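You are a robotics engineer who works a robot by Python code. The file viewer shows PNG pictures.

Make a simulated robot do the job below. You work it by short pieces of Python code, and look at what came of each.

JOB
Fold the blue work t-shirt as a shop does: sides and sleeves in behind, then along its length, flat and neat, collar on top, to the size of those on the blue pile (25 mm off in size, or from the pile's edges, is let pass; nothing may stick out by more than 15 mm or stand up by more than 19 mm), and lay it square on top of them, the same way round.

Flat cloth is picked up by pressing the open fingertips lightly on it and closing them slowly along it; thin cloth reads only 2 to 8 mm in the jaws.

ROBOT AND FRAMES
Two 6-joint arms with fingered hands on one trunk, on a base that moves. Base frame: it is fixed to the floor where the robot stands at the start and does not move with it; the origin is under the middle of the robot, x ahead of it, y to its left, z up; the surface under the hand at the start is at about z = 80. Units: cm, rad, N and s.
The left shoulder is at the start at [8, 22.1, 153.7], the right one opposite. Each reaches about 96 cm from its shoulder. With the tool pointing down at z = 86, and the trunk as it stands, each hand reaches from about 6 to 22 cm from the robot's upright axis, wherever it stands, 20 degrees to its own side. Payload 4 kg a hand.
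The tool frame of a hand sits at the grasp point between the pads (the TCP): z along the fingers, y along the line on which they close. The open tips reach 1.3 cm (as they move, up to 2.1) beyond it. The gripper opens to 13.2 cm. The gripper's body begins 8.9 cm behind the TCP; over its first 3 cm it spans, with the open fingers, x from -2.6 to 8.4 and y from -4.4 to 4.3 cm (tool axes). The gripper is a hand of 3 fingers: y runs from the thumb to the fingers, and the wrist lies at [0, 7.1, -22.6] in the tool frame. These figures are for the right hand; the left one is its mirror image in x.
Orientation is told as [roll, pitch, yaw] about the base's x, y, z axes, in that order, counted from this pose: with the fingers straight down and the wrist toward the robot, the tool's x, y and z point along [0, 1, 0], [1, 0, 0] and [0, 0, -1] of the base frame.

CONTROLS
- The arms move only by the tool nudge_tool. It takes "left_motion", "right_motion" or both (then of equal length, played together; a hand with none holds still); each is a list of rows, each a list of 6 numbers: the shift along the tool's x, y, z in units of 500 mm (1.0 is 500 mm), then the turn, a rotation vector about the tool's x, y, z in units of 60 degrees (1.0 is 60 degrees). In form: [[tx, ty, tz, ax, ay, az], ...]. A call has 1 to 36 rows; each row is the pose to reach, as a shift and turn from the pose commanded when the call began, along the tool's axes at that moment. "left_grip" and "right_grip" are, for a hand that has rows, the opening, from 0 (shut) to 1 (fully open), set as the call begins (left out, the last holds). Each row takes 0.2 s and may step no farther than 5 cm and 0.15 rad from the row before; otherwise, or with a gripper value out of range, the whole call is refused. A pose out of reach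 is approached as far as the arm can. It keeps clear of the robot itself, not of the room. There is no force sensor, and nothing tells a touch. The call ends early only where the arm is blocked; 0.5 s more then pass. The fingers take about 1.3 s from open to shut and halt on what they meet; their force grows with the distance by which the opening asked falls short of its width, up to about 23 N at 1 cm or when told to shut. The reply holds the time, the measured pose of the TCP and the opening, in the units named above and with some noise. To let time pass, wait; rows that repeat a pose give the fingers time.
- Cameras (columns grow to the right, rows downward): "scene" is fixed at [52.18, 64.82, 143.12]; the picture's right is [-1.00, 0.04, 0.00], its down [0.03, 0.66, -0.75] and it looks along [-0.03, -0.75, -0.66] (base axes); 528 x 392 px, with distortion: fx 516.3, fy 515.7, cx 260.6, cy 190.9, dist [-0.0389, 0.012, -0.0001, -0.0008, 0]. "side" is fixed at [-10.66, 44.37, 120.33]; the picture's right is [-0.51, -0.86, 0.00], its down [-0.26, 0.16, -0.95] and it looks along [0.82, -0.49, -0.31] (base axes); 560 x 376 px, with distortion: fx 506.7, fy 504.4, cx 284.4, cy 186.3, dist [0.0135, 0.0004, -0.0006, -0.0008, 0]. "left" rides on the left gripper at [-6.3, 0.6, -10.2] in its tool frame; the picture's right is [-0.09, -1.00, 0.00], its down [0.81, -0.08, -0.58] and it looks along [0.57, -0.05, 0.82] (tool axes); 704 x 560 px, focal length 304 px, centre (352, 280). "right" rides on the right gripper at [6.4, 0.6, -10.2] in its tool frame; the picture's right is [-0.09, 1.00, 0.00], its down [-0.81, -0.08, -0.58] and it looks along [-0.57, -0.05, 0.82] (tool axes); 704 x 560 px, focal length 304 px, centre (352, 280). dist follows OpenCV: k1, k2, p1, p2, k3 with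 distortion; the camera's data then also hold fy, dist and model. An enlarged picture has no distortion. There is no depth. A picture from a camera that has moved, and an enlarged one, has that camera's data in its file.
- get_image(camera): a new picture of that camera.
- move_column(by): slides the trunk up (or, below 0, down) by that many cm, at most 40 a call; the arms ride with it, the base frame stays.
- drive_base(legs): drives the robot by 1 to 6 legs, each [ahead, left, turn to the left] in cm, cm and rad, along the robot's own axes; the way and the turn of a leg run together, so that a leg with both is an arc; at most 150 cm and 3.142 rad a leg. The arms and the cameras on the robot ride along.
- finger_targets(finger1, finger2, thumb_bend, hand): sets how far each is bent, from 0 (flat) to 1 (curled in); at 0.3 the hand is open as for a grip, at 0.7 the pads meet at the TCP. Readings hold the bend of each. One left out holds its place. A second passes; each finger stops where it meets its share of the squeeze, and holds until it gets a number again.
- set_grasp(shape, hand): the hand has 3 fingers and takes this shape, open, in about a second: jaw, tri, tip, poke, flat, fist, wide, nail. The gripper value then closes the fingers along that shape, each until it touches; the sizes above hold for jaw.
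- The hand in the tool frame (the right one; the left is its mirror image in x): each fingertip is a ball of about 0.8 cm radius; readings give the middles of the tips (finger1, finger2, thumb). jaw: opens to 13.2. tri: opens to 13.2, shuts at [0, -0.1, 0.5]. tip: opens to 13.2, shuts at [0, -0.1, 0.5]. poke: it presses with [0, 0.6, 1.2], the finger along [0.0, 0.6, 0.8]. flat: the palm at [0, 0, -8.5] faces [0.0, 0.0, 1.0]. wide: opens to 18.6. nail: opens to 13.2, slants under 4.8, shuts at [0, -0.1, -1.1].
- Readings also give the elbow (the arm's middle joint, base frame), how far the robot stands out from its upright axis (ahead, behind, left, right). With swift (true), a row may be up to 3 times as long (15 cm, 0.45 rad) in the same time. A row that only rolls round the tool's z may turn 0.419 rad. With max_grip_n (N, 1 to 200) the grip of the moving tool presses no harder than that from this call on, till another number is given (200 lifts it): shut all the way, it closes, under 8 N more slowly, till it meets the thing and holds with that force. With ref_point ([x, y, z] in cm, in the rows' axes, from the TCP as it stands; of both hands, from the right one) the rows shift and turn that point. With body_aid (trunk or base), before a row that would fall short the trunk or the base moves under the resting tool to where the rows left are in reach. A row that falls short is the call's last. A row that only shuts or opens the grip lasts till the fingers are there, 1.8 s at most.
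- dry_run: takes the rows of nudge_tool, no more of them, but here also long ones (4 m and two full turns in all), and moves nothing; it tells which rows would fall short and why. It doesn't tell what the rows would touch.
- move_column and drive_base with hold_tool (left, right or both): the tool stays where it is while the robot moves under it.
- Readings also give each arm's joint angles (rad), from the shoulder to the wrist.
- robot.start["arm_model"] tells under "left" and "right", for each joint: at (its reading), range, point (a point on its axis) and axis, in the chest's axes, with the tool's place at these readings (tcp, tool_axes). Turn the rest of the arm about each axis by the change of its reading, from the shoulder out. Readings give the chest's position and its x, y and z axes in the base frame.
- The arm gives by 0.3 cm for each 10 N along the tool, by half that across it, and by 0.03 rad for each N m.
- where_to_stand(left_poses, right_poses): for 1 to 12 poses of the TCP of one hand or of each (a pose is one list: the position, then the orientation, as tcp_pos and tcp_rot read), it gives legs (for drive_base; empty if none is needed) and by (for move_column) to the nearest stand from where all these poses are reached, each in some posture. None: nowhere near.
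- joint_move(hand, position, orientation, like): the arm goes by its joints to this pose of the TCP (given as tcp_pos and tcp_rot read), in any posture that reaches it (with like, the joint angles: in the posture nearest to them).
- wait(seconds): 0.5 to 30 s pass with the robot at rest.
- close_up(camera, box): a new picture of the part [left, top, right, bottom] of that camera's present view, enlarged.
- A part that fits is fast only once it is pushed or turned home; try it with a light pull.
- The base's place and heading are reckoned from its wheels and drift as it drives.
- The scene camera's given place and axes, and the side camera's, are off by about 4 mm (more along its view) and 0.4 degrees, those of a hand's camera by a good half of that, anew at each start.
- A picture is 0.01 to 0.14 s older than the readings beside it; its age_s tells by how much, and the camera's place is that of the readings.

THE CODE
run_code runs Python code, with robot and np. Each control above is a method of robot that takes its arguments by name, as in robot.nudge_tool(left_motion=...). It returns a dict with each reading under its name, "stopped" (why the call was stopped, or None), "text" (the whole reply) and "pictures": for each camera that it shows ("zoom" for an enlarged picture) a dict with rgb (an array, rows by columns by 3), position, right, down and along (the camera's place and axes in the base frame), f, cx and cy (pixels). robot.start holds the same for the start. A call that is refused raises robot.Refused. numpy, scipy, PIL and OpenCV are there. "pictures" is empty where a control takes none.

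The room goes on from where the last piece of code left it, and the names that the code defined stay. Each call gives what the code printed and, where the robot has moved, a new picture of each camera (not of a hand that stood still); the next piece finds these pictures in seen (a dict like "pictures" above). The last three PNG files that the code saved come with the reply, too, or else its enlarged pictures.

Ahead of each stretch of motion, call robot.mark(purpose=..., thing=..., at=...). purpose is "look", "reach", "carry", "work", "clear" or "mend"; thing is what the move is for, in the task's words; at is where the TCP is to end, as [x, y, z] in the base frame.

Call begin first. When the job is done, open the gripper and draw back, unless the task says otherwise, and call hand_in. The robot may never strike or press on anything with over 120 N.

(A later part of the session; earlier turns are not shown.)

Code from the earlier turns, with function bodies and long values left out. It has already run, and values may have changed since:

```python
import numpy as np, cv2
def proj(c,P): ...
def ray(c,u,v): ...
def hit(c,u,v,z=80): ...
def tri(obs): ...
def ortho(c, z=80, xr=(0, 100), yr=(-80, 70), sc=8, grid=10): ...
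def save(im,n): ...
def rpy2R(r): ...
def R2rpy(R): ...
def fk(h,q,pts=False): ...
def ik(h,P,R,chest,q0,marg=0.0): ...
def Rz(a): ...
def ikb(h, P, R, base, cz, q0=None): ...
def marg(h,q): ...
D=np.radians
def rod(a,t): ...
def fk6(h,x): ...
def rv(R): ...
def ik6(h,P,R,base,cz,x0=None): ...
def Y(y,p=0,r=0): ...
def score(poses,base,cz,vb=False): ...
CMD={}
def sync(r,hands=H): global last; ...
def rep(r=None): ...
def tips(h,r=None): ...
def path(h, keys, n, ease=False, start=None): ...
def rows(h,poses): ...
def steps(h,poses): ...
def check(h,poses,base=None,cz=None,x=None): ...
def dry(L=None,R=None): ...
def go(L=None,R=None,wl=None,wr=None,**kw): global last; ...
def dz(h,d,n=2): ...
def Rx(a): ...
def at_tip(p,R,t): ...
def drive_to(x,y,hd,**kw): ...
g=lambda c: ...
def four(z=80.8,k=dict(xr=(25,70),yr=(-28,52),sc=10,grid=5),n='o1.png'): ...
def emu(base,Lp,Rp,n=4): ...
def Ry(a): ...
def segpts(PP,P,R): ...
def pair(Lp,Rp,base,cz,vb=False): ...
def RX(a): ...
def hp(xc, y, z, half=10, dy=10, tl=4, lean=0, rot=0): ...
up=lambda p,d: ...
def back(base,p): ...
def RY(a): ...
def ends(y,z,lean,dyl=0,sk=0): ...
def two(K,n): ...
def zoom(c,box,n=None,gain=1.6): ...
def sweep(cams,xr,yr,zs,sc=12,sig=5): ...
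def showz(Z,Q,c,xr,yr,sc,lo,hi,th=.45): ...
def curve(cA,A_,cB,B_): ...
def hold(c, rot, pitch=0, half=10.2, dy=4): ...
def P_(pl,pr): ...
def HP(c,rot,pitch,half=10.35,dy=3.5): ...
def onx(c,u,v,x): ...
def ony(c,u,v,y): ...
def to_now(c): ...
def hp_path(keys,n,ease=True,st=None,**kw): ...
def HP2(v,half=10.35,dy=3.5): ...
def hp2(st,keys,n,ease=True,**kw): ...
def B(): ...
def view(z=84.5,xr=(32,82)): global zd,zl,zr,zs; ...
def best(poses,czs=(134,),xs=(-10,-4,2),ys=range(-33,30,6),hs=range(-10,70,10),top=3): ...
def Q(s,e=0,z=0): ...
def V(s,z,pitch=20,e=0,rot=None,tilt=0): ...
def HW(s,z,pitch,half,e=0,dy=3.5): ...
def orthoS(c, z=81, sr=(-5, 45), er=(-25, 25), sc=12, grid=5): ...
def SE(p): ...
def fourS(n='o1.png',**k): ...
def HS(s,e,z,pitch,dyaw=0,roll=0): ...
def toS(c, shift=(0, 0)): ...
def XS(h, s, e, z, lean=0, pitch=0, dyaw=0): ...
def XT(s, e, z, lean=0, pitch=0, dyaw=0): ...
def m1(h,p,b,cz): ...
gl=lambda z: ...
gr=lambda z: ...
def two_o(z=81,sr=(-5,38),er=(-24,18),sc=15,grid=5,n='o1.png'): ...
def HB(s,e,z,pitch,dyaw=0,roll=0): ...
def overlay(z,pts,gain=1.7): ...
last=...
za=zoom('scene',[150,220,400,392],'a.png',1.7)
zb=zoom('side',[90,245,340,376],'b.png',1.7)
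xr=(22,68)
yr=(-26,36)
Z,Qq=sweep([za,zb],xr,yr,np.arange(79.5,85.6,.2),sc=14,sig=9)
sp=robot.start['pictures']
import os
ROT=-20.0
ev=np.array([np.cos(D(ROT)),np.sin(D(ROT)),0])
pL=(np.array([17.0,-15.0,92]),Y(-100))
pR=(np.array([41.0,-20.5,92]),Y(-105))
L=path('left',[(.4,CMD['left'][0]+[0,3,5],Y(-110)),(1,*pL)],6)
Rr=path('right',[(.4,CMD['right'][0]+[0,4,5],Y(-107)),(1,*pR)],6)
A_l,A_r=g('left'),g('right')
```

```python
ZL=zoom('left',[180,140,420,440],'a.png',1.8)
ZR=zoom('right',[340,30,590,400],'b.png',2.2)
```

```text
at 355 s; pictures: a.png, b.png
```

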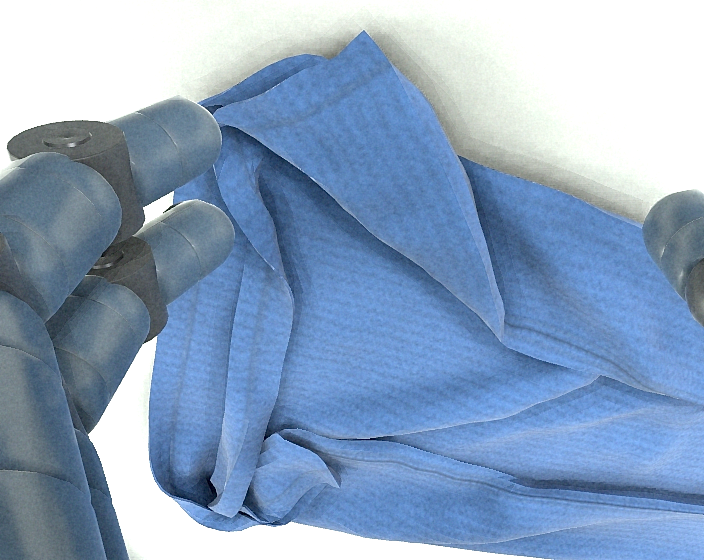

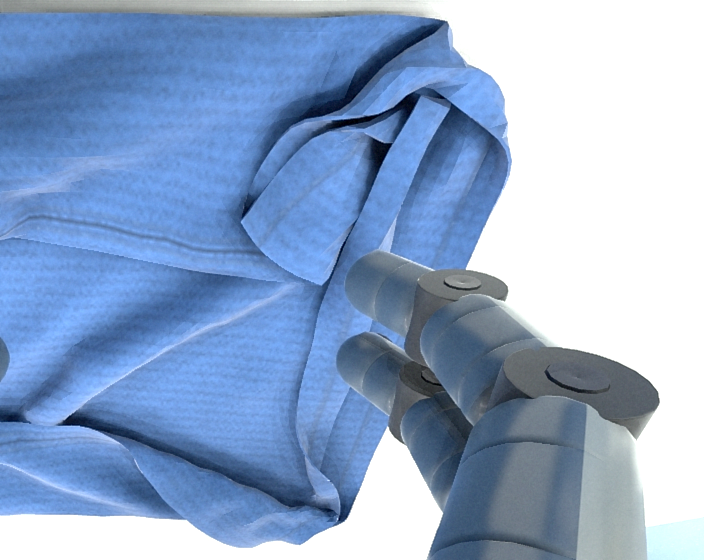

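```python
for n,a,b_ in [('far corner',(339,486),(241,221)),('far seam bend',(268,438),(322,285)),('near seam bend',(503,342),(140,445)),('back hem kink far',(230,515),(448,101)),('wrinkle end',(600,377),(25,415))]:
    p,e=tri([(ZL,*a),(ZR,*b_)]);print(n,p.round(1),SE(p),np.round(e,2))
for z in (80.6,81.5,82.3):print(z,SE(hit(ZL,363,30,z)),SE(hit(ZL,460,157,z)),SE(hit(ZL,325,57,z)),SE(hit(ZL,218,120,z)))
print(SE(hit(ZR,241,221,83)),SE(hit(ZR,330,128,83)),SE(hit(ZR,370,140,83)))
print(SE(ZL['position']),SE(ZR['position']))
zs=zoom('scene',[270,105,440,200],'a.png',1.7)
```

```text
far corner [ 40.5 -23.4  82.1] [-23.82   8.7   82.11] [0.3 0.3]
far seam bend [ 36.1 -26.3  81.8] [-28.12   5.57  81.76] [0.5 0.5]
near seam bend [ 29.9 -13.6  81.8] [-18.32  -4.62  81.84] [0.11 0.11]
back hem kink far [ 42.4 -31.   82.5] [-30.42  13.05  82.54] [0.26 0.26]
wrinkle end [33.8 -8.2 81. ] [-11.9   -2.77  81.05] [0.22 0.22]
80.6 [-27.38 -16.74  80.6 ] [-22.67 -12.88  80.6 ] [-28.57 -15.44  80.6 ] [-32.3  -11.94  80.6 ]
81.5 [-27.31 -16.97  81.5 ] [-22.8  -13.28  81.5 ] [-28.45 -15.73  81.5 ] [-32.03 -12.37  81.5 ]
82.3 [-27.25 -17.18  82.3 ] [-22.92 -13.63  82.3 ] [-28.35 -15.98  82.3 ] [-31.78 -12.76  82.3 ]
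[-23.4    8.94  83.  ] [-26.43  12.28  83.  ] [-27.99  11.88  83.  ]
[-25.73 -22.3  102.08] [-20.96  14.48 102.07]
at 355 s; pictures: a.png
```

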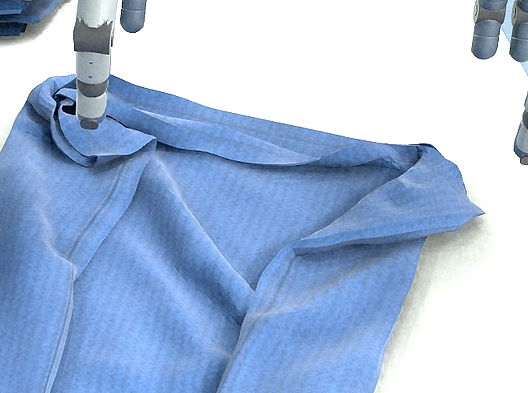

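```python
tt=np.array(last['right_fingertips'][2]);print(tt)
def TH(s,e,z,pitch,dyaw=0,t=tt):
    Rm=HS(s,e,z,pitch,dyaw)[1];return (at_tip(Q(s,e,z),Rm,t),Rm)
pre=path('right',[(.55,*TH(-19.5,9.0,86,-14,4)),(1,*TH(-21.5,9.0,82.15,-20,4))],7)
check('right',pre,B())
for s,z in ((-21.5,82.1),(-30,83),(-41,83)):
    print(pair(CMD['left'],TH(s,9,z,-20,4),(-10.1,-32,33),147),pair((CMD['left'][0]+[2,8,0],CMD['left'][1]),TH(s,9,z,-20,4),(-10.1,-32,33),147))
for p in [(300,140),(290,170),(270,200),(230,230),(200,200),(200,150)]:print(p,SE(hit(ZR,*p,82)))
Z,Qq=sweep([toS(A_l),toS(A_r)],(-37,-8),(-18,18),np.arange(80,84.6,.15),sc=20,sig=8)
save(showz(Z,Qq,None,(-37,-8),(-18,18),20,80,84,.35),'a.png')
```

```text
[ 0.02 -5.46  0.43]
right steps (np.float64(1.66), np.float64(0.077)) err 0.00 margin 0.58 elbow z 109 wrist x 41
(np.float64(0.09550195828251984), np.float64(17.477957936456583)) (np.float64(0.2538544264494482), np.float64(22.95403752495998))
(np.float64(0.09550195828251984), np.float64(20.12993498052332)) (np.float64(0.2538544264494482), np.float64(26.450981514684106))
(np.float64(0.09550195828251984), np.float64(23.953179943055478)) (np.float64(0.2538544264494482), np.float64(31.544172617552814))
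(300, 140) [-25.62  11.76  82.  ]
(290, 170) [-25.37  10.67  82.  ]
(270, 200) [-24.69   9.51  82.  ]
(230, 230) [-23.08   8.26  82.  ]
(200, 200) [-21.75   9.52  82.  ]
(200, 150) [-21.72  11.42  82.  ]
at 355 s; pictures: a.png
```

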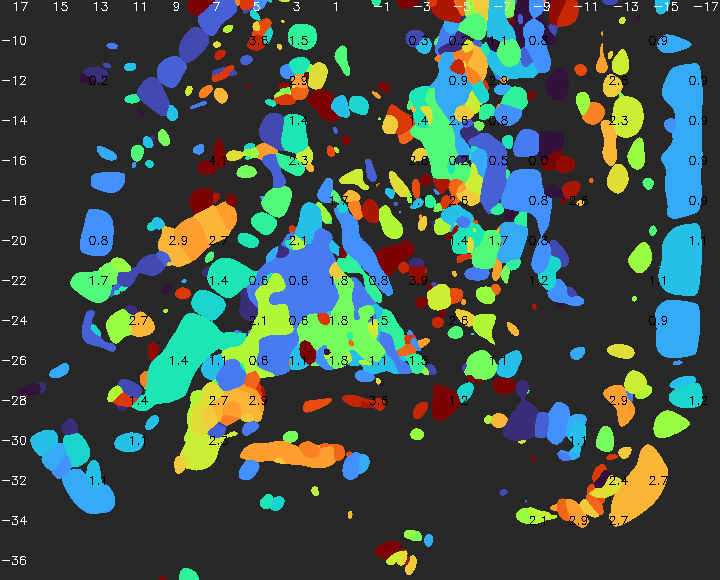

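```python
pre=path('right',[(.55,*TH(-20.3,9.3,86,-14,4)),(1,*TH(-22.0,9.3,82.0,-20,4))],7)
st=path('right',[(.5,*TH(-25.3,9.4,82.0,-20,4)),(1,*TH(-28.0,9.5,83.0,-20,4))],6,start=pre[-1])
check('right',pre+st,B())
robot.mark(purpose='mend',thing='blue work t-shirt',at=list(map(float,st[-1][0])))
r=go(None,pre+st);rep()
zoom('right',[100,130,420,400],'a.png',2.2);zoom('scene',[260,90,400,180],'b.png',1.7);
```

```text
right steps (np.float64(1.94), np.float64(0.077)) err 0.00 margin 0.56 elbow z 109 wrist x 41
t 357.9 stopped None base [-10.14, -31.94, 0.576] chest [-10.19, -31.98, 147.06]
left [17.09, -15.04, 91.95] [   0.     0.2 -100.3] cmd [ 17. -15.  92.] w 9.09 tips [[-1.26, 5.37, 0.48], [1.25, 5.24, 0.5], [0.03, -5.39, 0.5]] q [-0.97 -0.1   1.93 -0.73 -1.9  -1.58]
right [38.48, -32.38, 85.24] [  -1.3  -19.9 -105.8] cmd [ 38.49 -32.36  85.27] w 8.93 tips [[1.22, 5.26, 0.5], [-1.19, 5.32, 0.52], [0.02, -5.46, 0.43]] q [ 0.13 -0.11  1.78  0.27 -1.45  2.3 ]
at 358 s; pictures: scene, right, side, a.png, b.png
```

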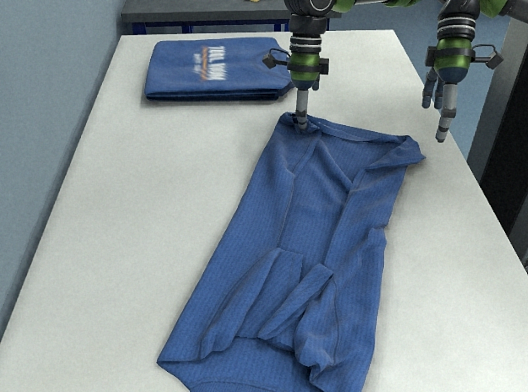

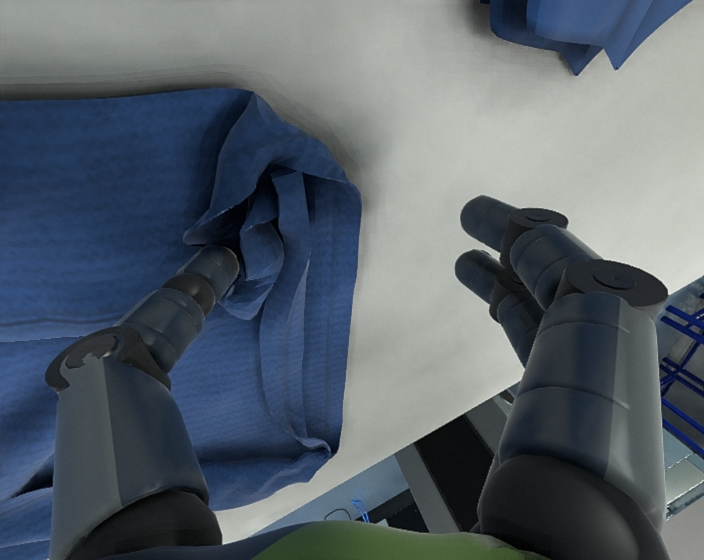

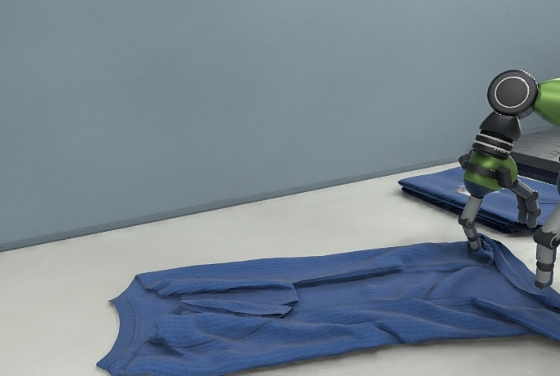

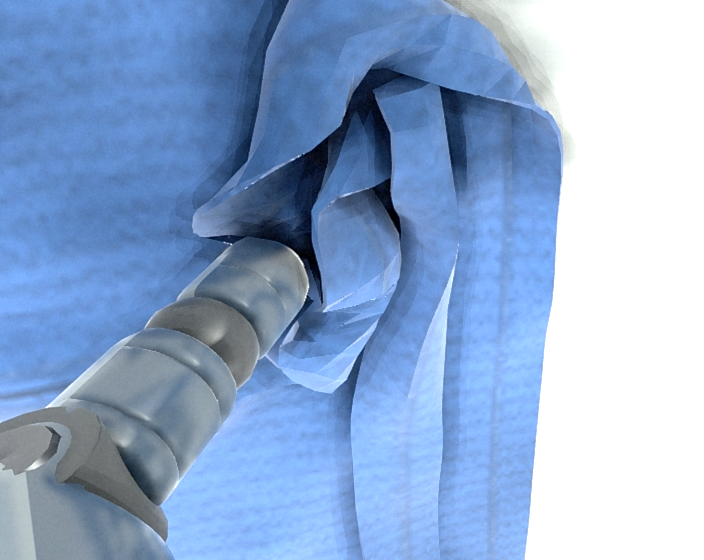

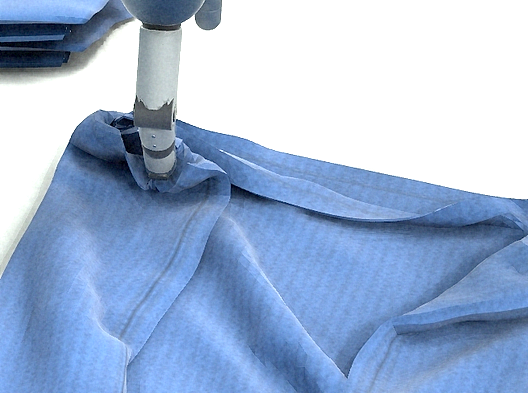

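```python
st=path('right',[(.25,*TH(-29.0,9.5,82.35,-20,4)),(1,*TH(-35.5,9.3,82.5,-20,4))],7)
check('right',st,B())
r=go(None,st);rep()
zoom('right',[100,100,420,400],'a.png',2.2);zoom('scene',[260,90,400,180],'b.png',1.7);
```

```text
right steps (np.float64(1.65), np.float64(0.0)) err 0.01 margin 0.53 elbow z 109 wrist x 39
t 360.0 stopped None base [-10.14, -31.94, 0.576] chest [-10.23, -32.02, 147.06]
left [17.09, -15.05, 91.95] [   0.     0.2 -100.3] cmd [ 17. -15.  92.] w 9.09 tips [[-1.26, 5.37, 0.48], [1.25, 5.24, 0.5], [0.03, -5.39, 0.5]] q [-0.97 -0.1   1.93 -0.73 -1.9  -1.58]
right [35.79, -39.36, 84.75] [  -1.3  -19.9 -105.8] cmd [ 35.74 -39.34  84.77] w 8.93 tips [[1.22, 5.26, 0.5], [-1.19, 5.32, 0.52], [0.02, -5.46, 0.43]] q [ 0.31 -0.24  1.89  0.31 -1.48  2.12]
at 360 s; pictures: scene, right, side, a.png, b.png
```

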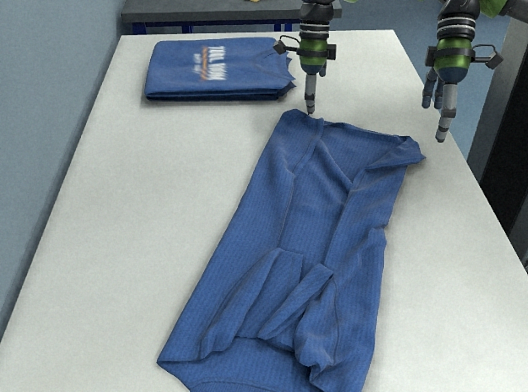

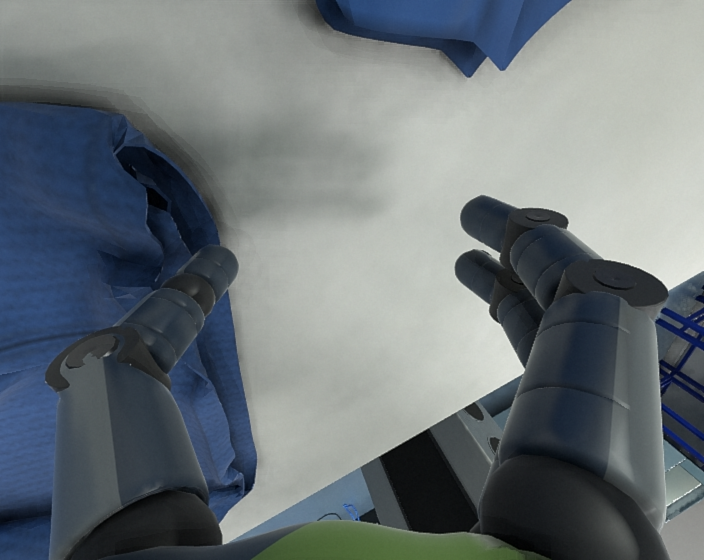

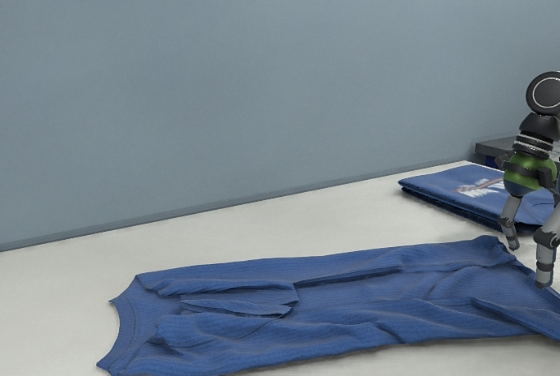

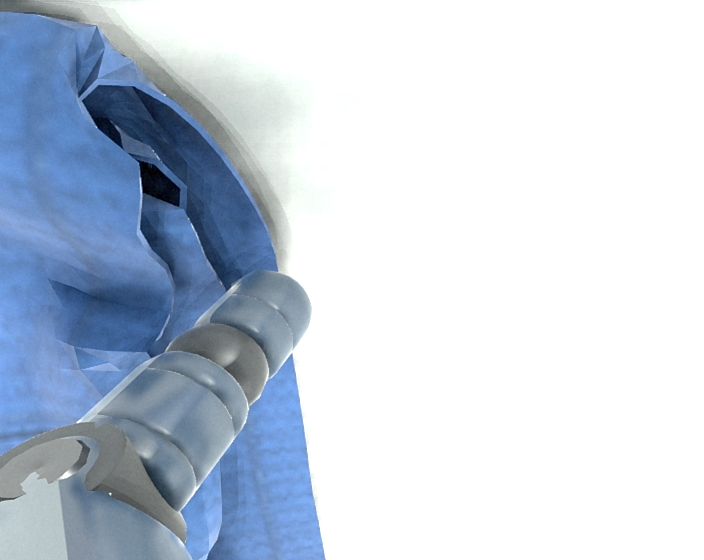

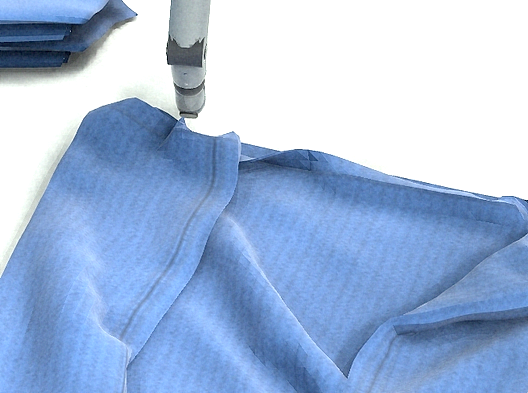

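```python
P,Rm=CMD['right']
st=path('right',[(1,*TH(-30,7.5,91,-8,4))],5)
check('right',st,B())
r=go(None,st);rep()
A_r=g('right');A_l=g('left')
two_o(z=81.8,sr=(-42,-15),er=(-20,20),sc=18)
zoom('right',[100,60,420,480],'a.png',2.2);zoom('left',[140,180,380,460],'b.png',1.9);
```

```text
right steps (np.float64(1.84), np.float64(0.042)) err 0.00 margin 0.45 elbow z 110 wrist x 36
t 362.0 stopped None base [-10.14, -31.94, 0.576] chest [-10.2, -32.0, 147.06]
left [17.11, -15.04, 91.95] [   0.     0.2 -100.3] cmd [ 17. -15.  92.] w 9.09 tips [[-1.26, 5.37, 0.48], [1.25, 5.24, 0.5], [0.03, -5.39, 0.5]] q [-0.97 -0.1   1.93 -0.73 -1.9  -1.58]
right [35.81, -33.89, 92.14] [  -0.5   -7.9 -105.9] cmd [ 35.8  -33.89  92.18] w 8.93 tips [[1.22, 5.26, 0.5], [-1.19, 5.32, 0.52], [0.02, -5.46, 0.43]] q [ 0.27 -0.27  2.11  0.46 -1.52  2.21]
at 362 s; pictures: scene, right, side, o1.png, a.png, b.png
```

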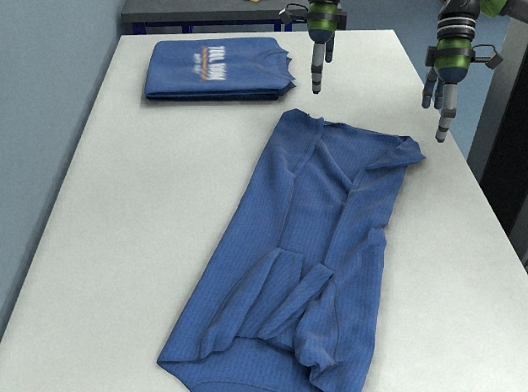

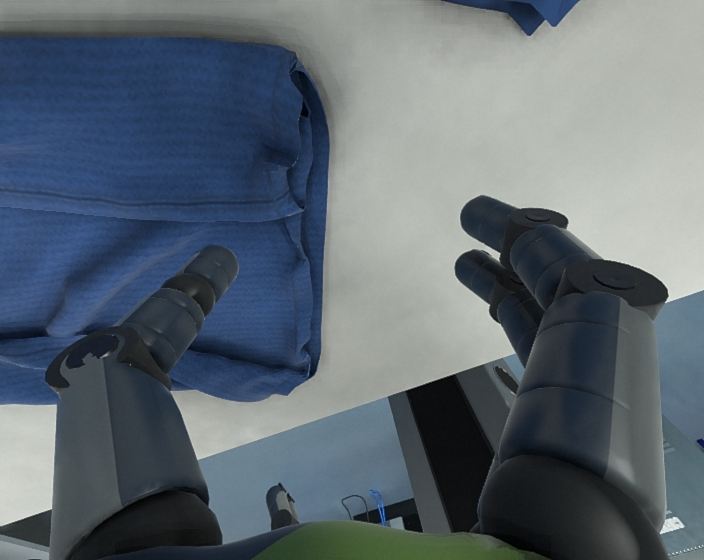

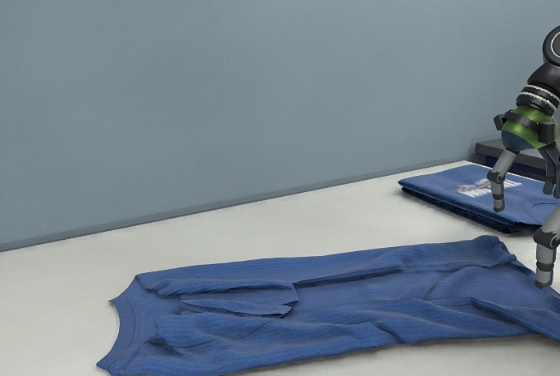

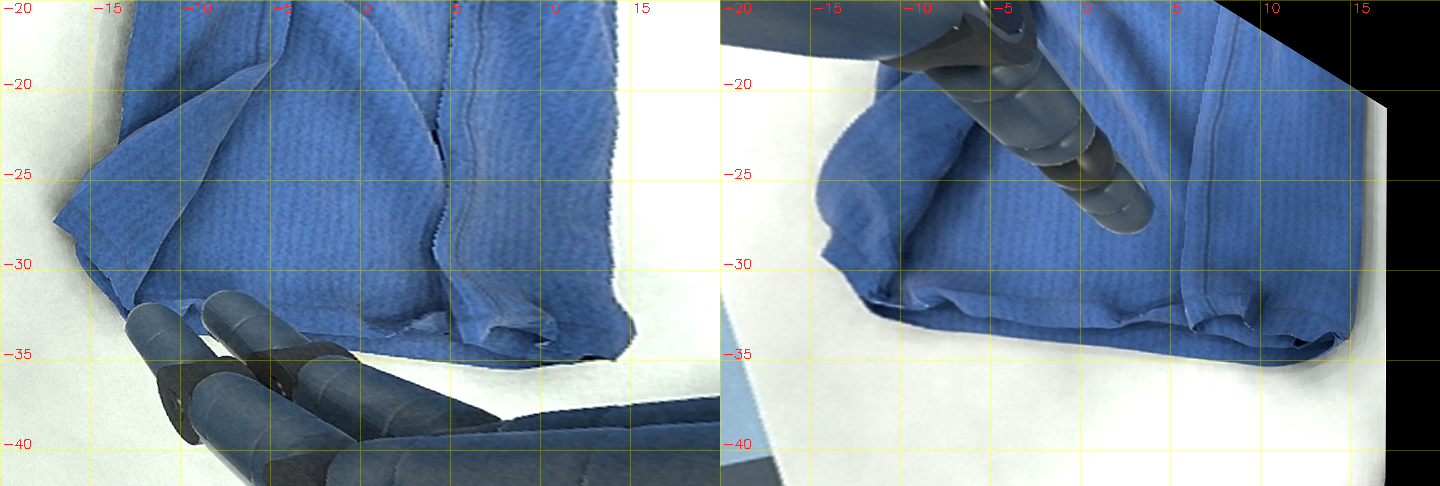

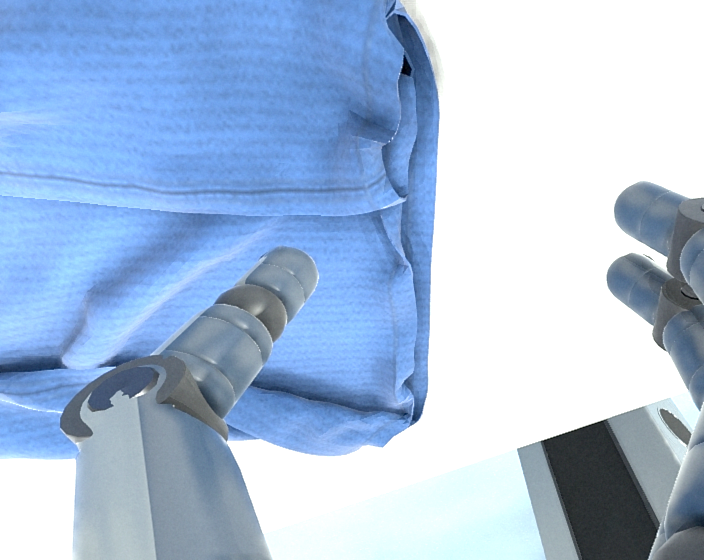

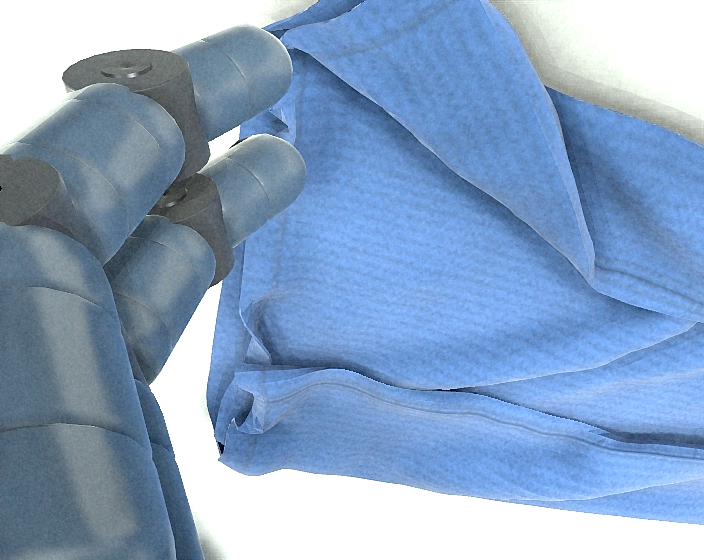

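```python
print(last['stands out'],last['trunk travel left (down, up)'])
def PS(s,e,z,yaw,lean=0,pitch=0):
    # ball midpoint; yaw relative to the shirt frame; lean>0: tool points toward -e (as RY)
    Rm=Rz(D(ROT))@RX(pitch)@RY(lean)@Y(yaw);return (at_tip(Q(s,e,z),Rm,(0,0,.5)),Rm)
print(PS(0,0,0,-90,20)[1][:,2],ev)
import itertools
for yl in (90,0,-90):
  out=[]
  for bx,by,hd,cz in itertools.product((-18,-12,-6),(-12,-4,4),(-20,-5,10),(140,150)):
    Lp=[PS(21,1,82.5,yl),PS(19,-18,105,yl),PS(17,-35,82,yl),PS(17,9,83,yl)]
    Rp=[PS(-27.5,-15,81,-90),PS(-34,-14,96,-90),PS(-34,-19,90,-90),PS(-33,-2,82,-90)]
    ml=min(m1('left',p,(bx,by,hd),cz) for p in Lp);mr=min(m1('right',p,(bx,by,hd),cz) for p in Rp)
    out.append((min(ml,mr),ml,mr,bx,by,hd,cz))
  out.sort(reverse=True);print(yl,out[:5])
```

```text
[45.0, 29.0, 32.0, 35.0] [-72.3, 11.7]
[-0.32  0.12 -0.94] [ 0.94 -0.34  0.  ]
90 [(-11.17, -11.17, -2.39, -12, 4, 10, 150), (-12.34, -12.34, 0.13, -18, 4, -5, 150), (-14.46, -14.46, 0.08, -12, 4, -5, 150), (-16.17, -16.17, 0.21, -12, -4, 10, 150), (-16.48, -16.48, 0.0, -6, 4, -5, 150)]
0 [(-17.36, -17.36, 0.28, -6, -12, -20, 150), (-19.18, -19.18, 0.39, -12, -12, -20, 150), (-19.66, -19.66, 0.49, -18, -12, -20, 150), (-22.17, -22.17, 0.18, -6, -12, -5, 150), (-22.75, -22.75, 0.27, -12, -12, -5, 150)]
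-90 [(0.31, 0.31, 0.49, -18, -12, -20, 150), (0.28, 0.28, 0.34, -18, -4, -20, 150), (0.27, 0.33, 0.27, -12, -12, -5, 150), (0.23, 0.23, 0.28, -12, -4, -5, 150), (0.17, 0.17, 0.34, -12, -4, -20, 150)]
at 362 s; pictures: none, as the robot has not moved
```

```python
b=(-14,-12,-12)
Lp=[PS(21,1,82.5,-90),PS(19,-18,105,-90),PS(17,-35,82,-90),PS(17,9,83,-90),PS(21,-1,93,-90)]
Rp=[PS(-27.5,-15,81,-90),PS(-34,-14,96,-90),PS(-34,-19,90,-90),PS(-33,-2,82,-90),PS(-27.5,-15,90,-90)]
print([m1('left',p,b,147) for p in Lp],[m1('right',p,b,147) for p in Rp])
last['robot x, y, heading'][:2]=last['chest position'][:2]
robot.mark(purpose='mend',thing='blue work t-shirt',at=list(map(float,Lp[-1][0])))
r=drive_to(*b);rep()
L=path('left',[(1,*PS(19,-3,94,-90))],14,ease=True);Rr=path('right',[(1,*PS(-27.5,-16.5,90,-90))],14,ease=True)
check('left',L,B());check('right',Rr,B())
print([np.round(pair(L[i],Rr[i],b,147),2) for i in (0,4,8,13)])
```

```text
[0.81, 0.28, 0.3, 0.62, 0.56] [0.78, 0.29, 0.37, 0.68, 0.51]
t 364.7 stopped None base [-14.27, -11.77, -0.193] chest [-14.03, -11.96, 147.06]
left [17.4, -18.71, 91.94] [   0.     0.2 -144.3] cmd [ 17.4  -18.71  91.94] w 9.09 tips [[-1.26, 5.37, 0.48], [1.25, 5.24, 0.5], [0.03, -5.39, 0.5]] q [-0.97 -0.1   1.93 -0.73 -1.9  -1.58]
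right [17.72, -45.28, 92.09] [  -0.6   -7.8 -150. ] cmd [ 17.72 -45.28  92.09] w 8.93 tips [[1.22, 5.26, 0.5], [-1.19, 5.32, 0.52], [0.02, -5.46, 0.43]] q [ 0.27 -0.27  2.11  0.46 -1.52  2.21]
left steps (np.float64(4.37), np.float64(0.055)) err 0.00 margin 0.12 elbow z 109 wrist x 42
right steps (np.float64(2.49), np.float64(0.065)) err 0.00 margin 0.40 elbow z 110 wrist x 14
[array([ 0.11, 22.46]), array([ 0.26, 27.31]), array([ 0.42, 33.3 ]), array([ 0.48, 30.23])]
at 365 s; pictures: scene, right, left, side
```

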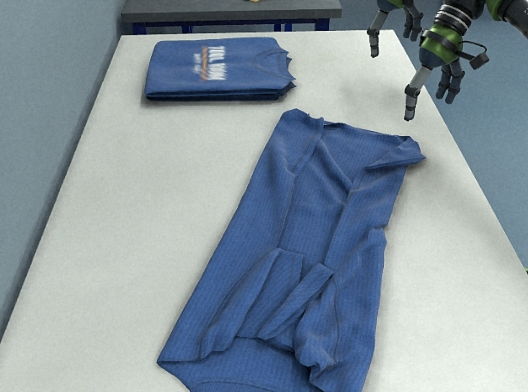

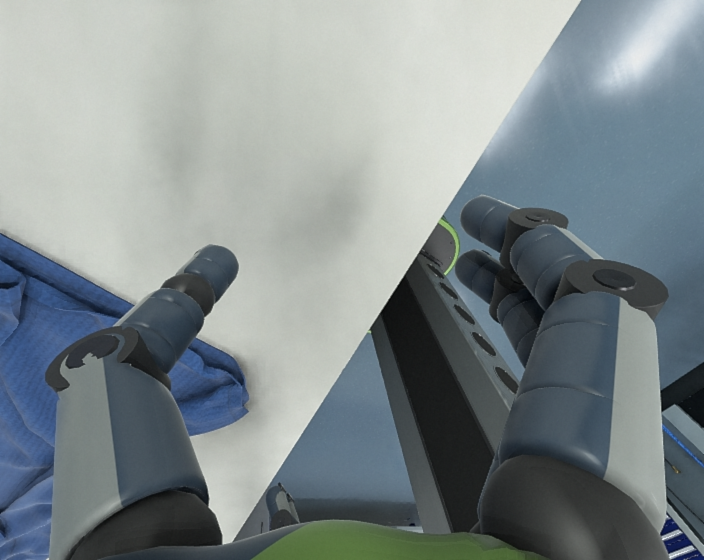

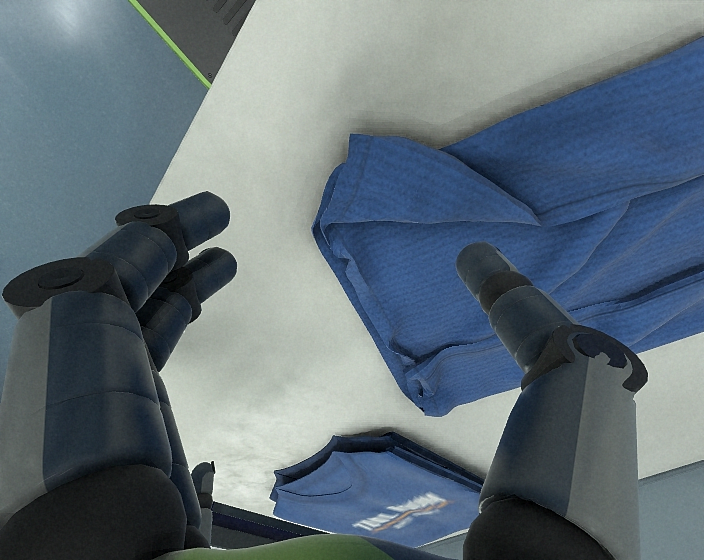

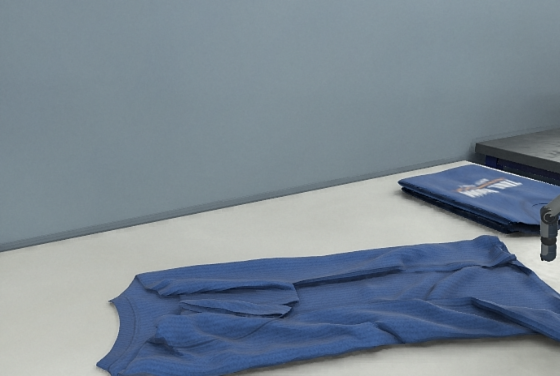

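```python
B_l0=g('left');B_r0=g('right')
r=go(L[:11],Rr[:11]) if False else None
r=go(L,Rr,wl=7,wr=7);rep()
B_l,B_r=g('left'),g('right')
save(np.hstack([orthoS(B_l,z=82.5,sr=(0,38),er=(-18,20),sc=18),orthoS(B_r,z=81.5,sr=(-42,-4),er=(-24,14),sc=18)]),'o1.png')
```

```text
t 368.7 stopped None base [-14.27, -11.76, -0.191] chest [-13.93, -11.7, 147.06]
left [44.17, 21.12, 94.45] [   0.1   -0.1 -110. ] cmd [44.18 20.88 94.5 ] w 6.97 tips [[-1.16, 4.2, 0.48], [1.23, 4.22, 0.52], [-0.07, -4.34, 0.53]] q [ 0.33  0.17  1.69 -0.6  -1.5  -2.13]
right [15.6, -18.11, 90.44] [   0.    -0.1 -109.9] cmd [ 15.59 -18.2   90.5 ] w 6.89 tips [[1.19, 4.1, 0.54], [-1.21, 4.19, 0.57], [0.06, -4.42, 0.42]] q [-0.6  -0.33  2.09  0.51 -1.28  2.3 ]
at 369 s; pictures: scene, right, left, side, o1.png
```

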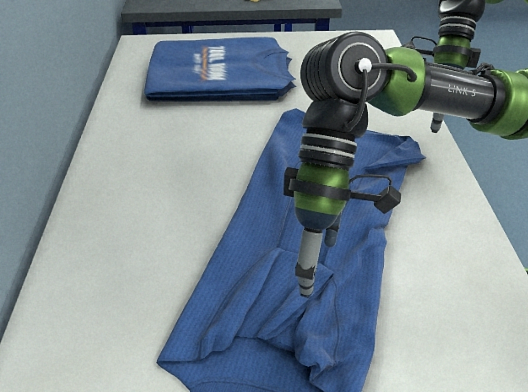

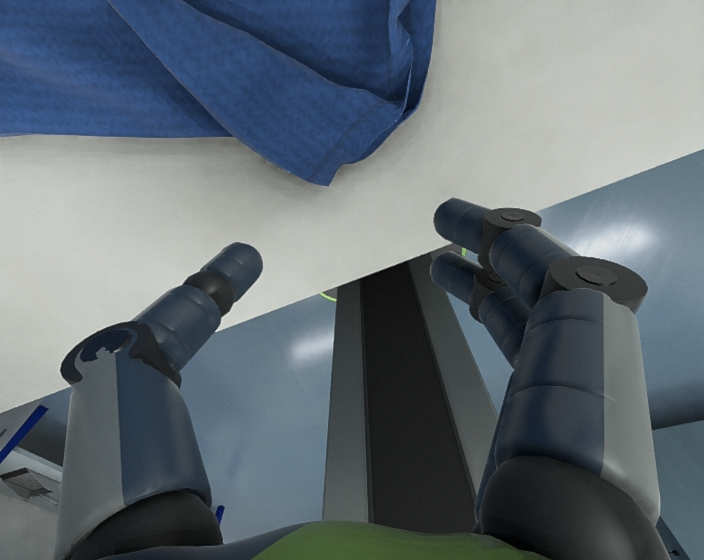

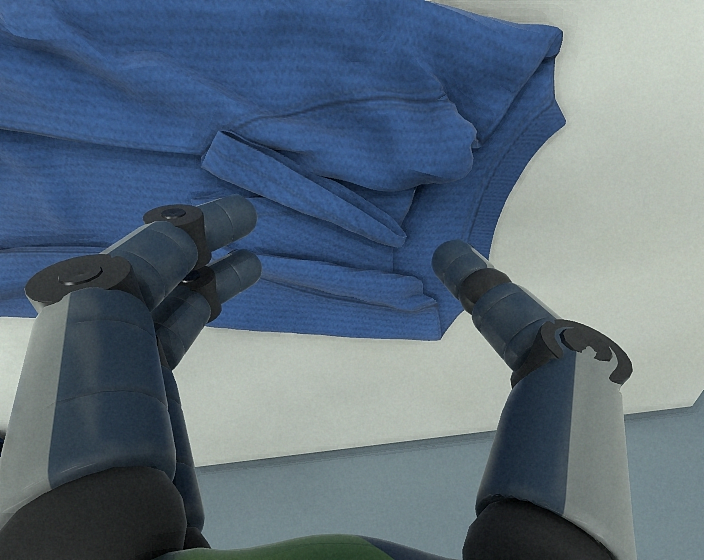

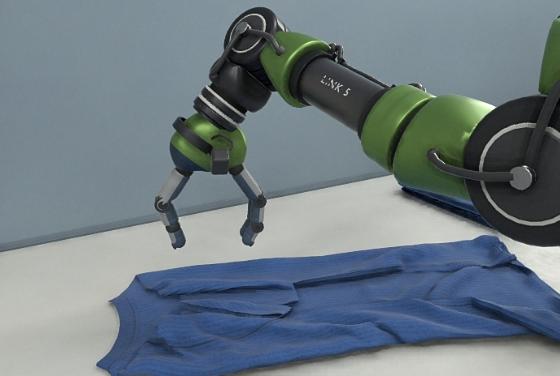

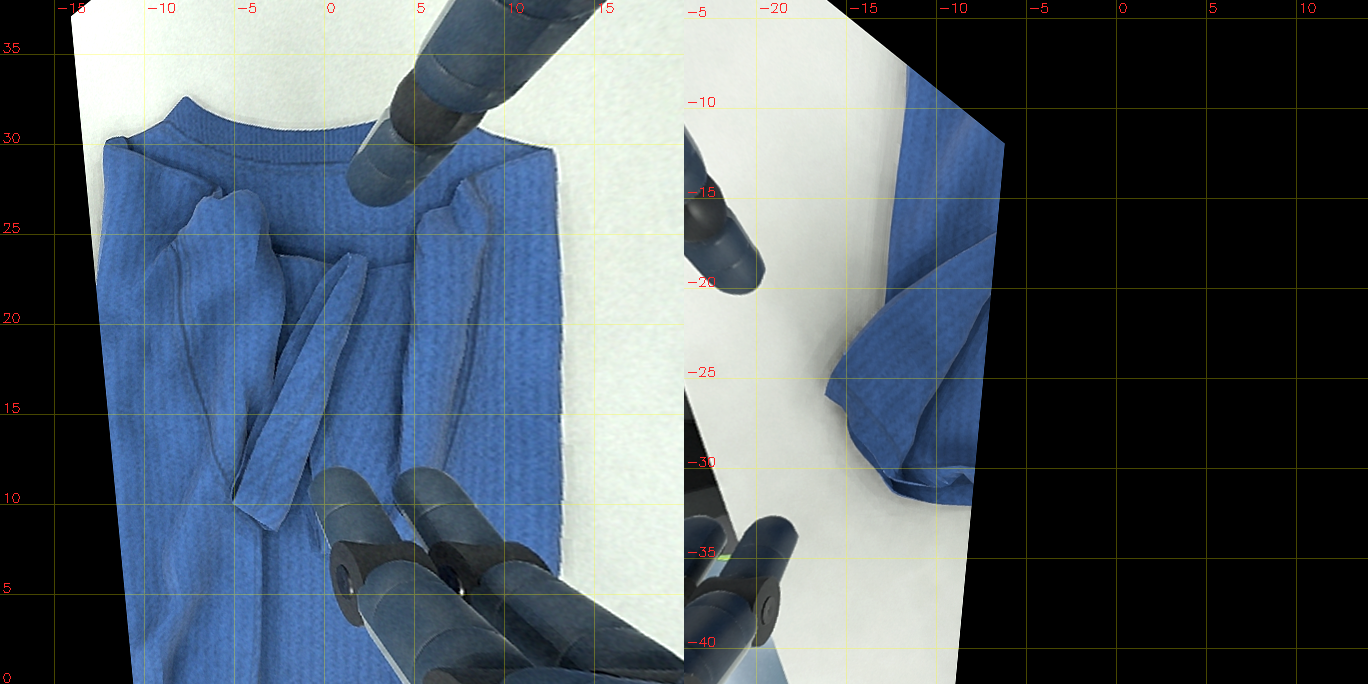

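```python
ZL=zoom('left',[180,70,500,330],'a.png',2.0)
ZR=zoom('right',[180,20,450,220],'b.png',2.3)
p,e=tri([(B_l0,351,134),(B_r,329,186)]);print(SE(p),e)
p,e=tri([(B_l0,539,223),(B_r,165,0)]);print(SE(p),e)
print(SE(B_l['position']),SE(B_r['position']))
```

```text
[-25.96 -16.86  79.68] [0.18683060660111941, 0.1868306066011212]
[-18.75  -6.91  82.95] [1.330006966961073, 1.3300069669610777]
[ 18.64  -9.43 104.58] [-27.92 -10.22 100.53]
at 369 s; pictures: a.png, b.png
```

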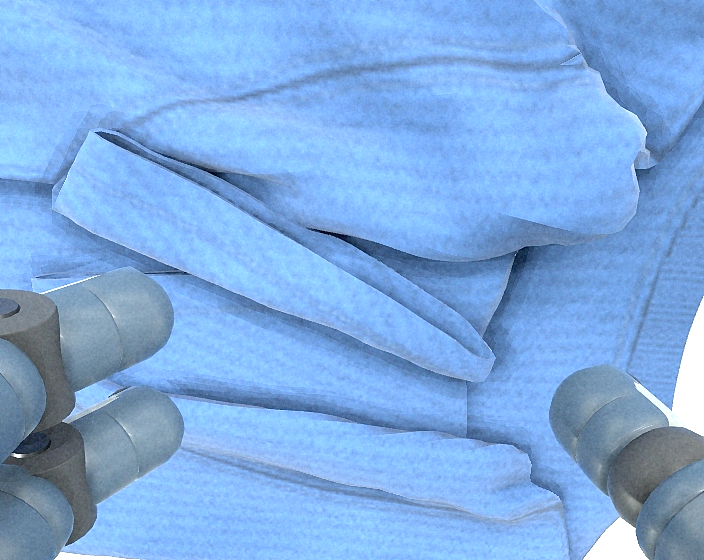

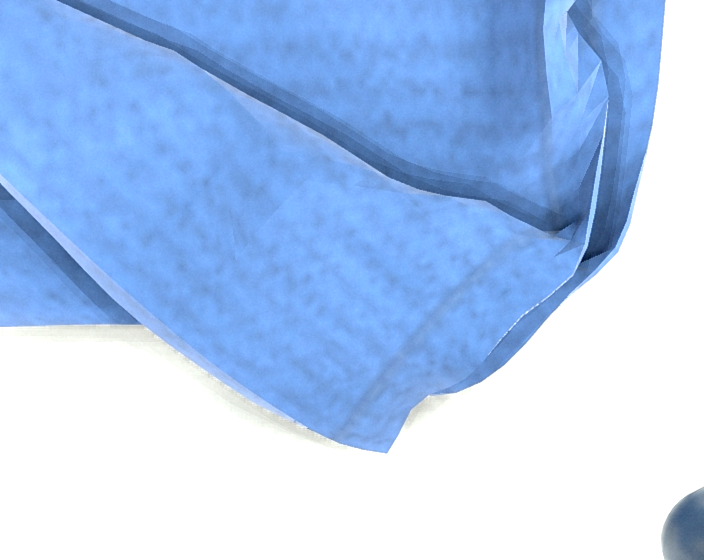

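```python
gL=PS(22.2,0.9,82.15,-60);gR=PS(-26.1,-14.8,81.0,-90)
L=path('left',[(.6,*PS(22.0,0.6,86.5,-64)),(1,*gL)],8);Rr=path('right',[(.6,*PS(-26.2,-14.9,84.5,-90)),(1,*gR)],8)
check('left',L,B());check('right',Rr,B())
print([m1('left',p,b,147) for p in (PS(19,-8,107,-65),PS(17,-37,82,-75),PS(17,-37,82,-90),PS(17,-37,82,-75,15))],[m1('right',p,b,147) for p in (PS(-33,-8,95,-90),PS(-33.5,-23.5,82.5,-90))])
robot.mark(purpose='mend',thing='blue work t-shirt',at=list(map(float,gL[0])))
r=go(L,Rr,wl=6,wr=3.0);rep()
print([SE(t) for t in tips('left')],[SE(t) for t in tips('right')])
zoom('left',[200,120,500,380],'a.png',2.0);zoom('right',[200,120,500,380],'b.png',2.3);
```

```text
left steps (np.float64(2.19), np.float64(0.132)) err 0.00 margin 0.45 elbow z 111 wrist x 50
right steps (np.float64(1.33), np.float64(0.0)) err 0.00 margin 0.52 elbow z 110 wrist x 15
[-0.18, 0.61, 0.17, 0.7] [0.42, 0.55]
t 371.7 stopped None base [-14.27, -11.76, -0.191] chest [-13.94, -11.68, 147.06]
left [48.95, 22.63, 82.66] [ -0.2  -0.2 -80.1] cmd [48.94 22.55 82.65] w 6.01 tips [[-1.23, 3.77, 0.47], [1.17, 3.7, 0.43], [0.06, -3.92, 0.38]] q [ 0.33  0.45  0.95 -0.7  -1.46 -1.44]
right [17.73, -17.44, 81.69] [   0.2   -0.2 -109.9] cmd [ 17.67 -17.46  81.5 ] w 2.99 tips [[1.19, 2.16, 0.49], [-1.17, 2.3, 0.53], [0.0, -2.37, 0.44]] q [-0.59 -0.26  1.78  0.56 -1.07  2.16]
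[array([18.39,  1.7 , 82.21]), array([19.65,  3.74, 82.24]), array([25.7 , -1.02, 82.27])] [array([-28.21, -13.55,  81.21]), array([-28.36, -15.91,  81.16]), array([-23.69, -14.75,  81.24])]
at 372 s; pictures: scene, right, left, side, a.png, b.png
```

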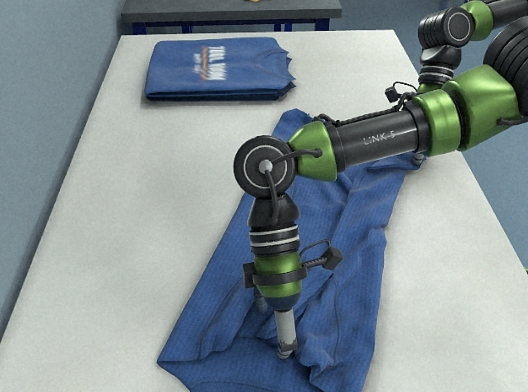

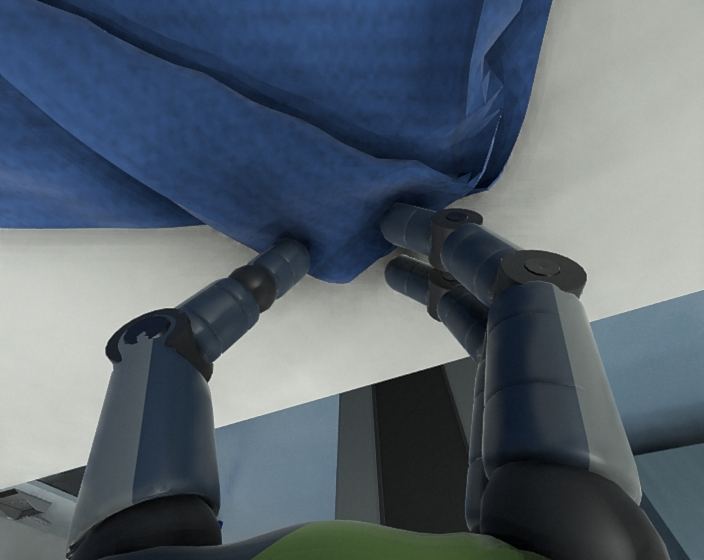

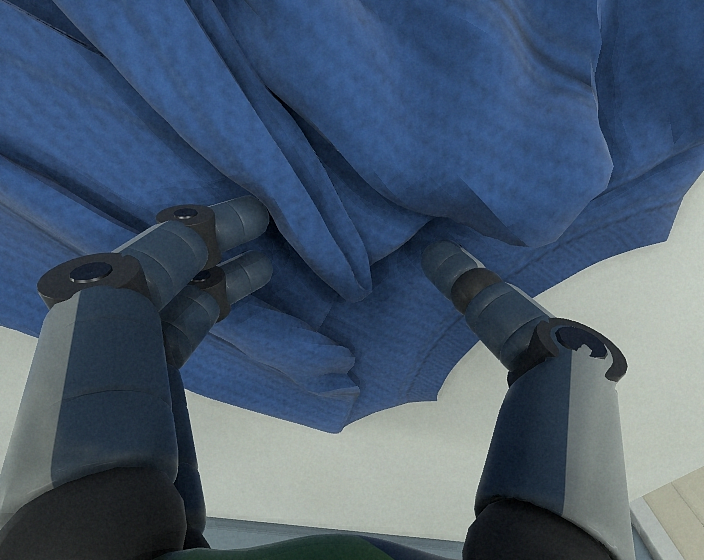

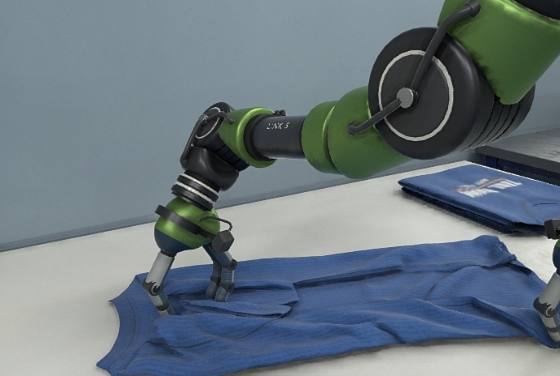

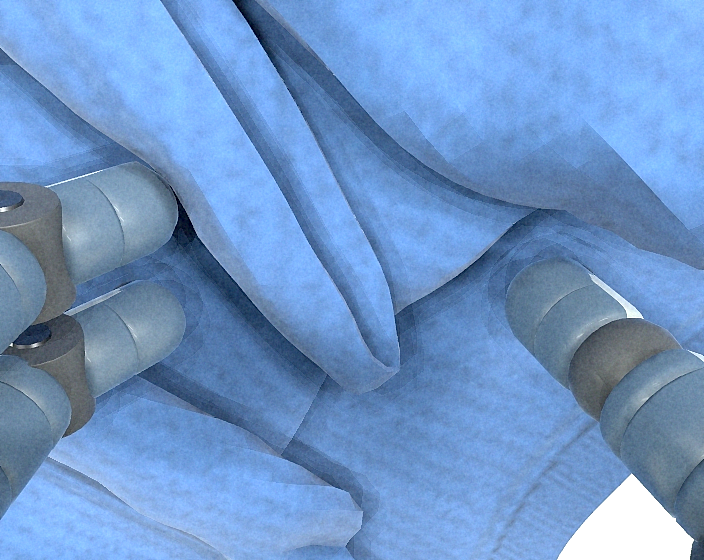

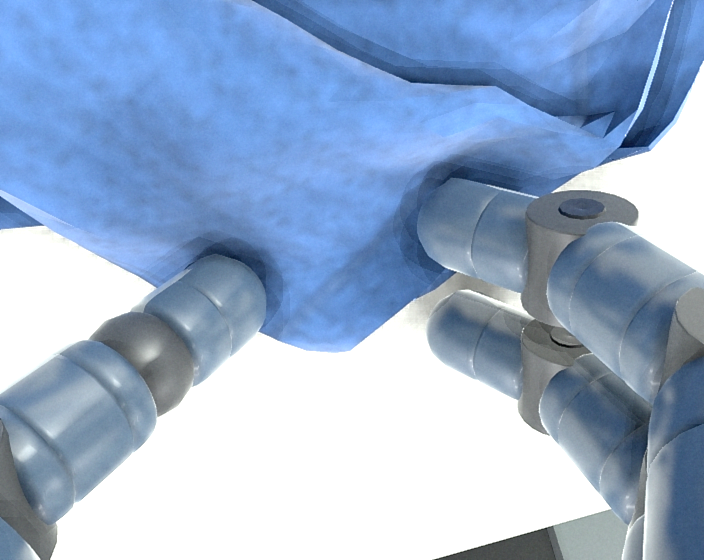

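```python
r=go([CMD['left']],[CMD['right']],wl=0,wr=0,max_grip_n=7);rep()
L=dz('left',3.0,3);Rr=dz('right',2.5,3)
r=go(L,Rr,max_grip_n=12);rep()
zoom('left',[200,120,500,380],'a.png',2.0);zoom('right',[200,120,500,380],'b.png',2.3);
```

```text
t 373.6 stopped None base [-14.27, -11.77, -0.193] chest [-13.95, -11.72, 147.06]
left [48.92, 22.64, 82.68] [ -0.2  -0.2 -80.1] cmd [48.94 22.55 82.65] w 1.08 tips [[-1.28, 1.28, 0.51], [1.17, 1.45, 0.51], [-0.03, -1.47, 0.31]] q [ 0.33  0.45  0.95 -0.7  -1.46 -1.44]
right [17.77, -17.48, 81.78] [   0.3   -0.1 -110. ] cmd [ 17.67 -17.46  81.5 ] w 0.0 tips [[1.2, 0.56, 0.68], [-1.29, 0.55, 0.75], [0.03, -0.89, 0.47]] q [-0.59 -0.27  1.78  0.56 -1.07  2.16]
t 374.7 stopped None base [-14.27, -11.76, -0.191] chest [-13.87, -11.69, 147.06]
left [48.93, 22.67, 85.67] [ -0.2  -0.2 -80.1] cmd [48.94 22.55 85.65] w 0.0 tips [[-1.16, 0.51, 0.7], [1.22, 0.51, 0.67], [-0.04, -0.69, 0.51]] q [ 0.33  0.42  1.09 -0.69 -1.54 -1.51]
right [17.66, -17.45, 83.91] [   0.    -0.1 -110. ] cmd [ 17.67 -17.46  84.  ] w 0.0 tips [[1.2, 0.47, 0.55], [-1.25, 0.45, 0.68], [-0.03, -0.61, 0.47]] q [-0.59 -0.27  1.86  0.55 -1.13  2.2 ]
at 375 s; pictures: scene, right, left, side, a.png, b.png
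```

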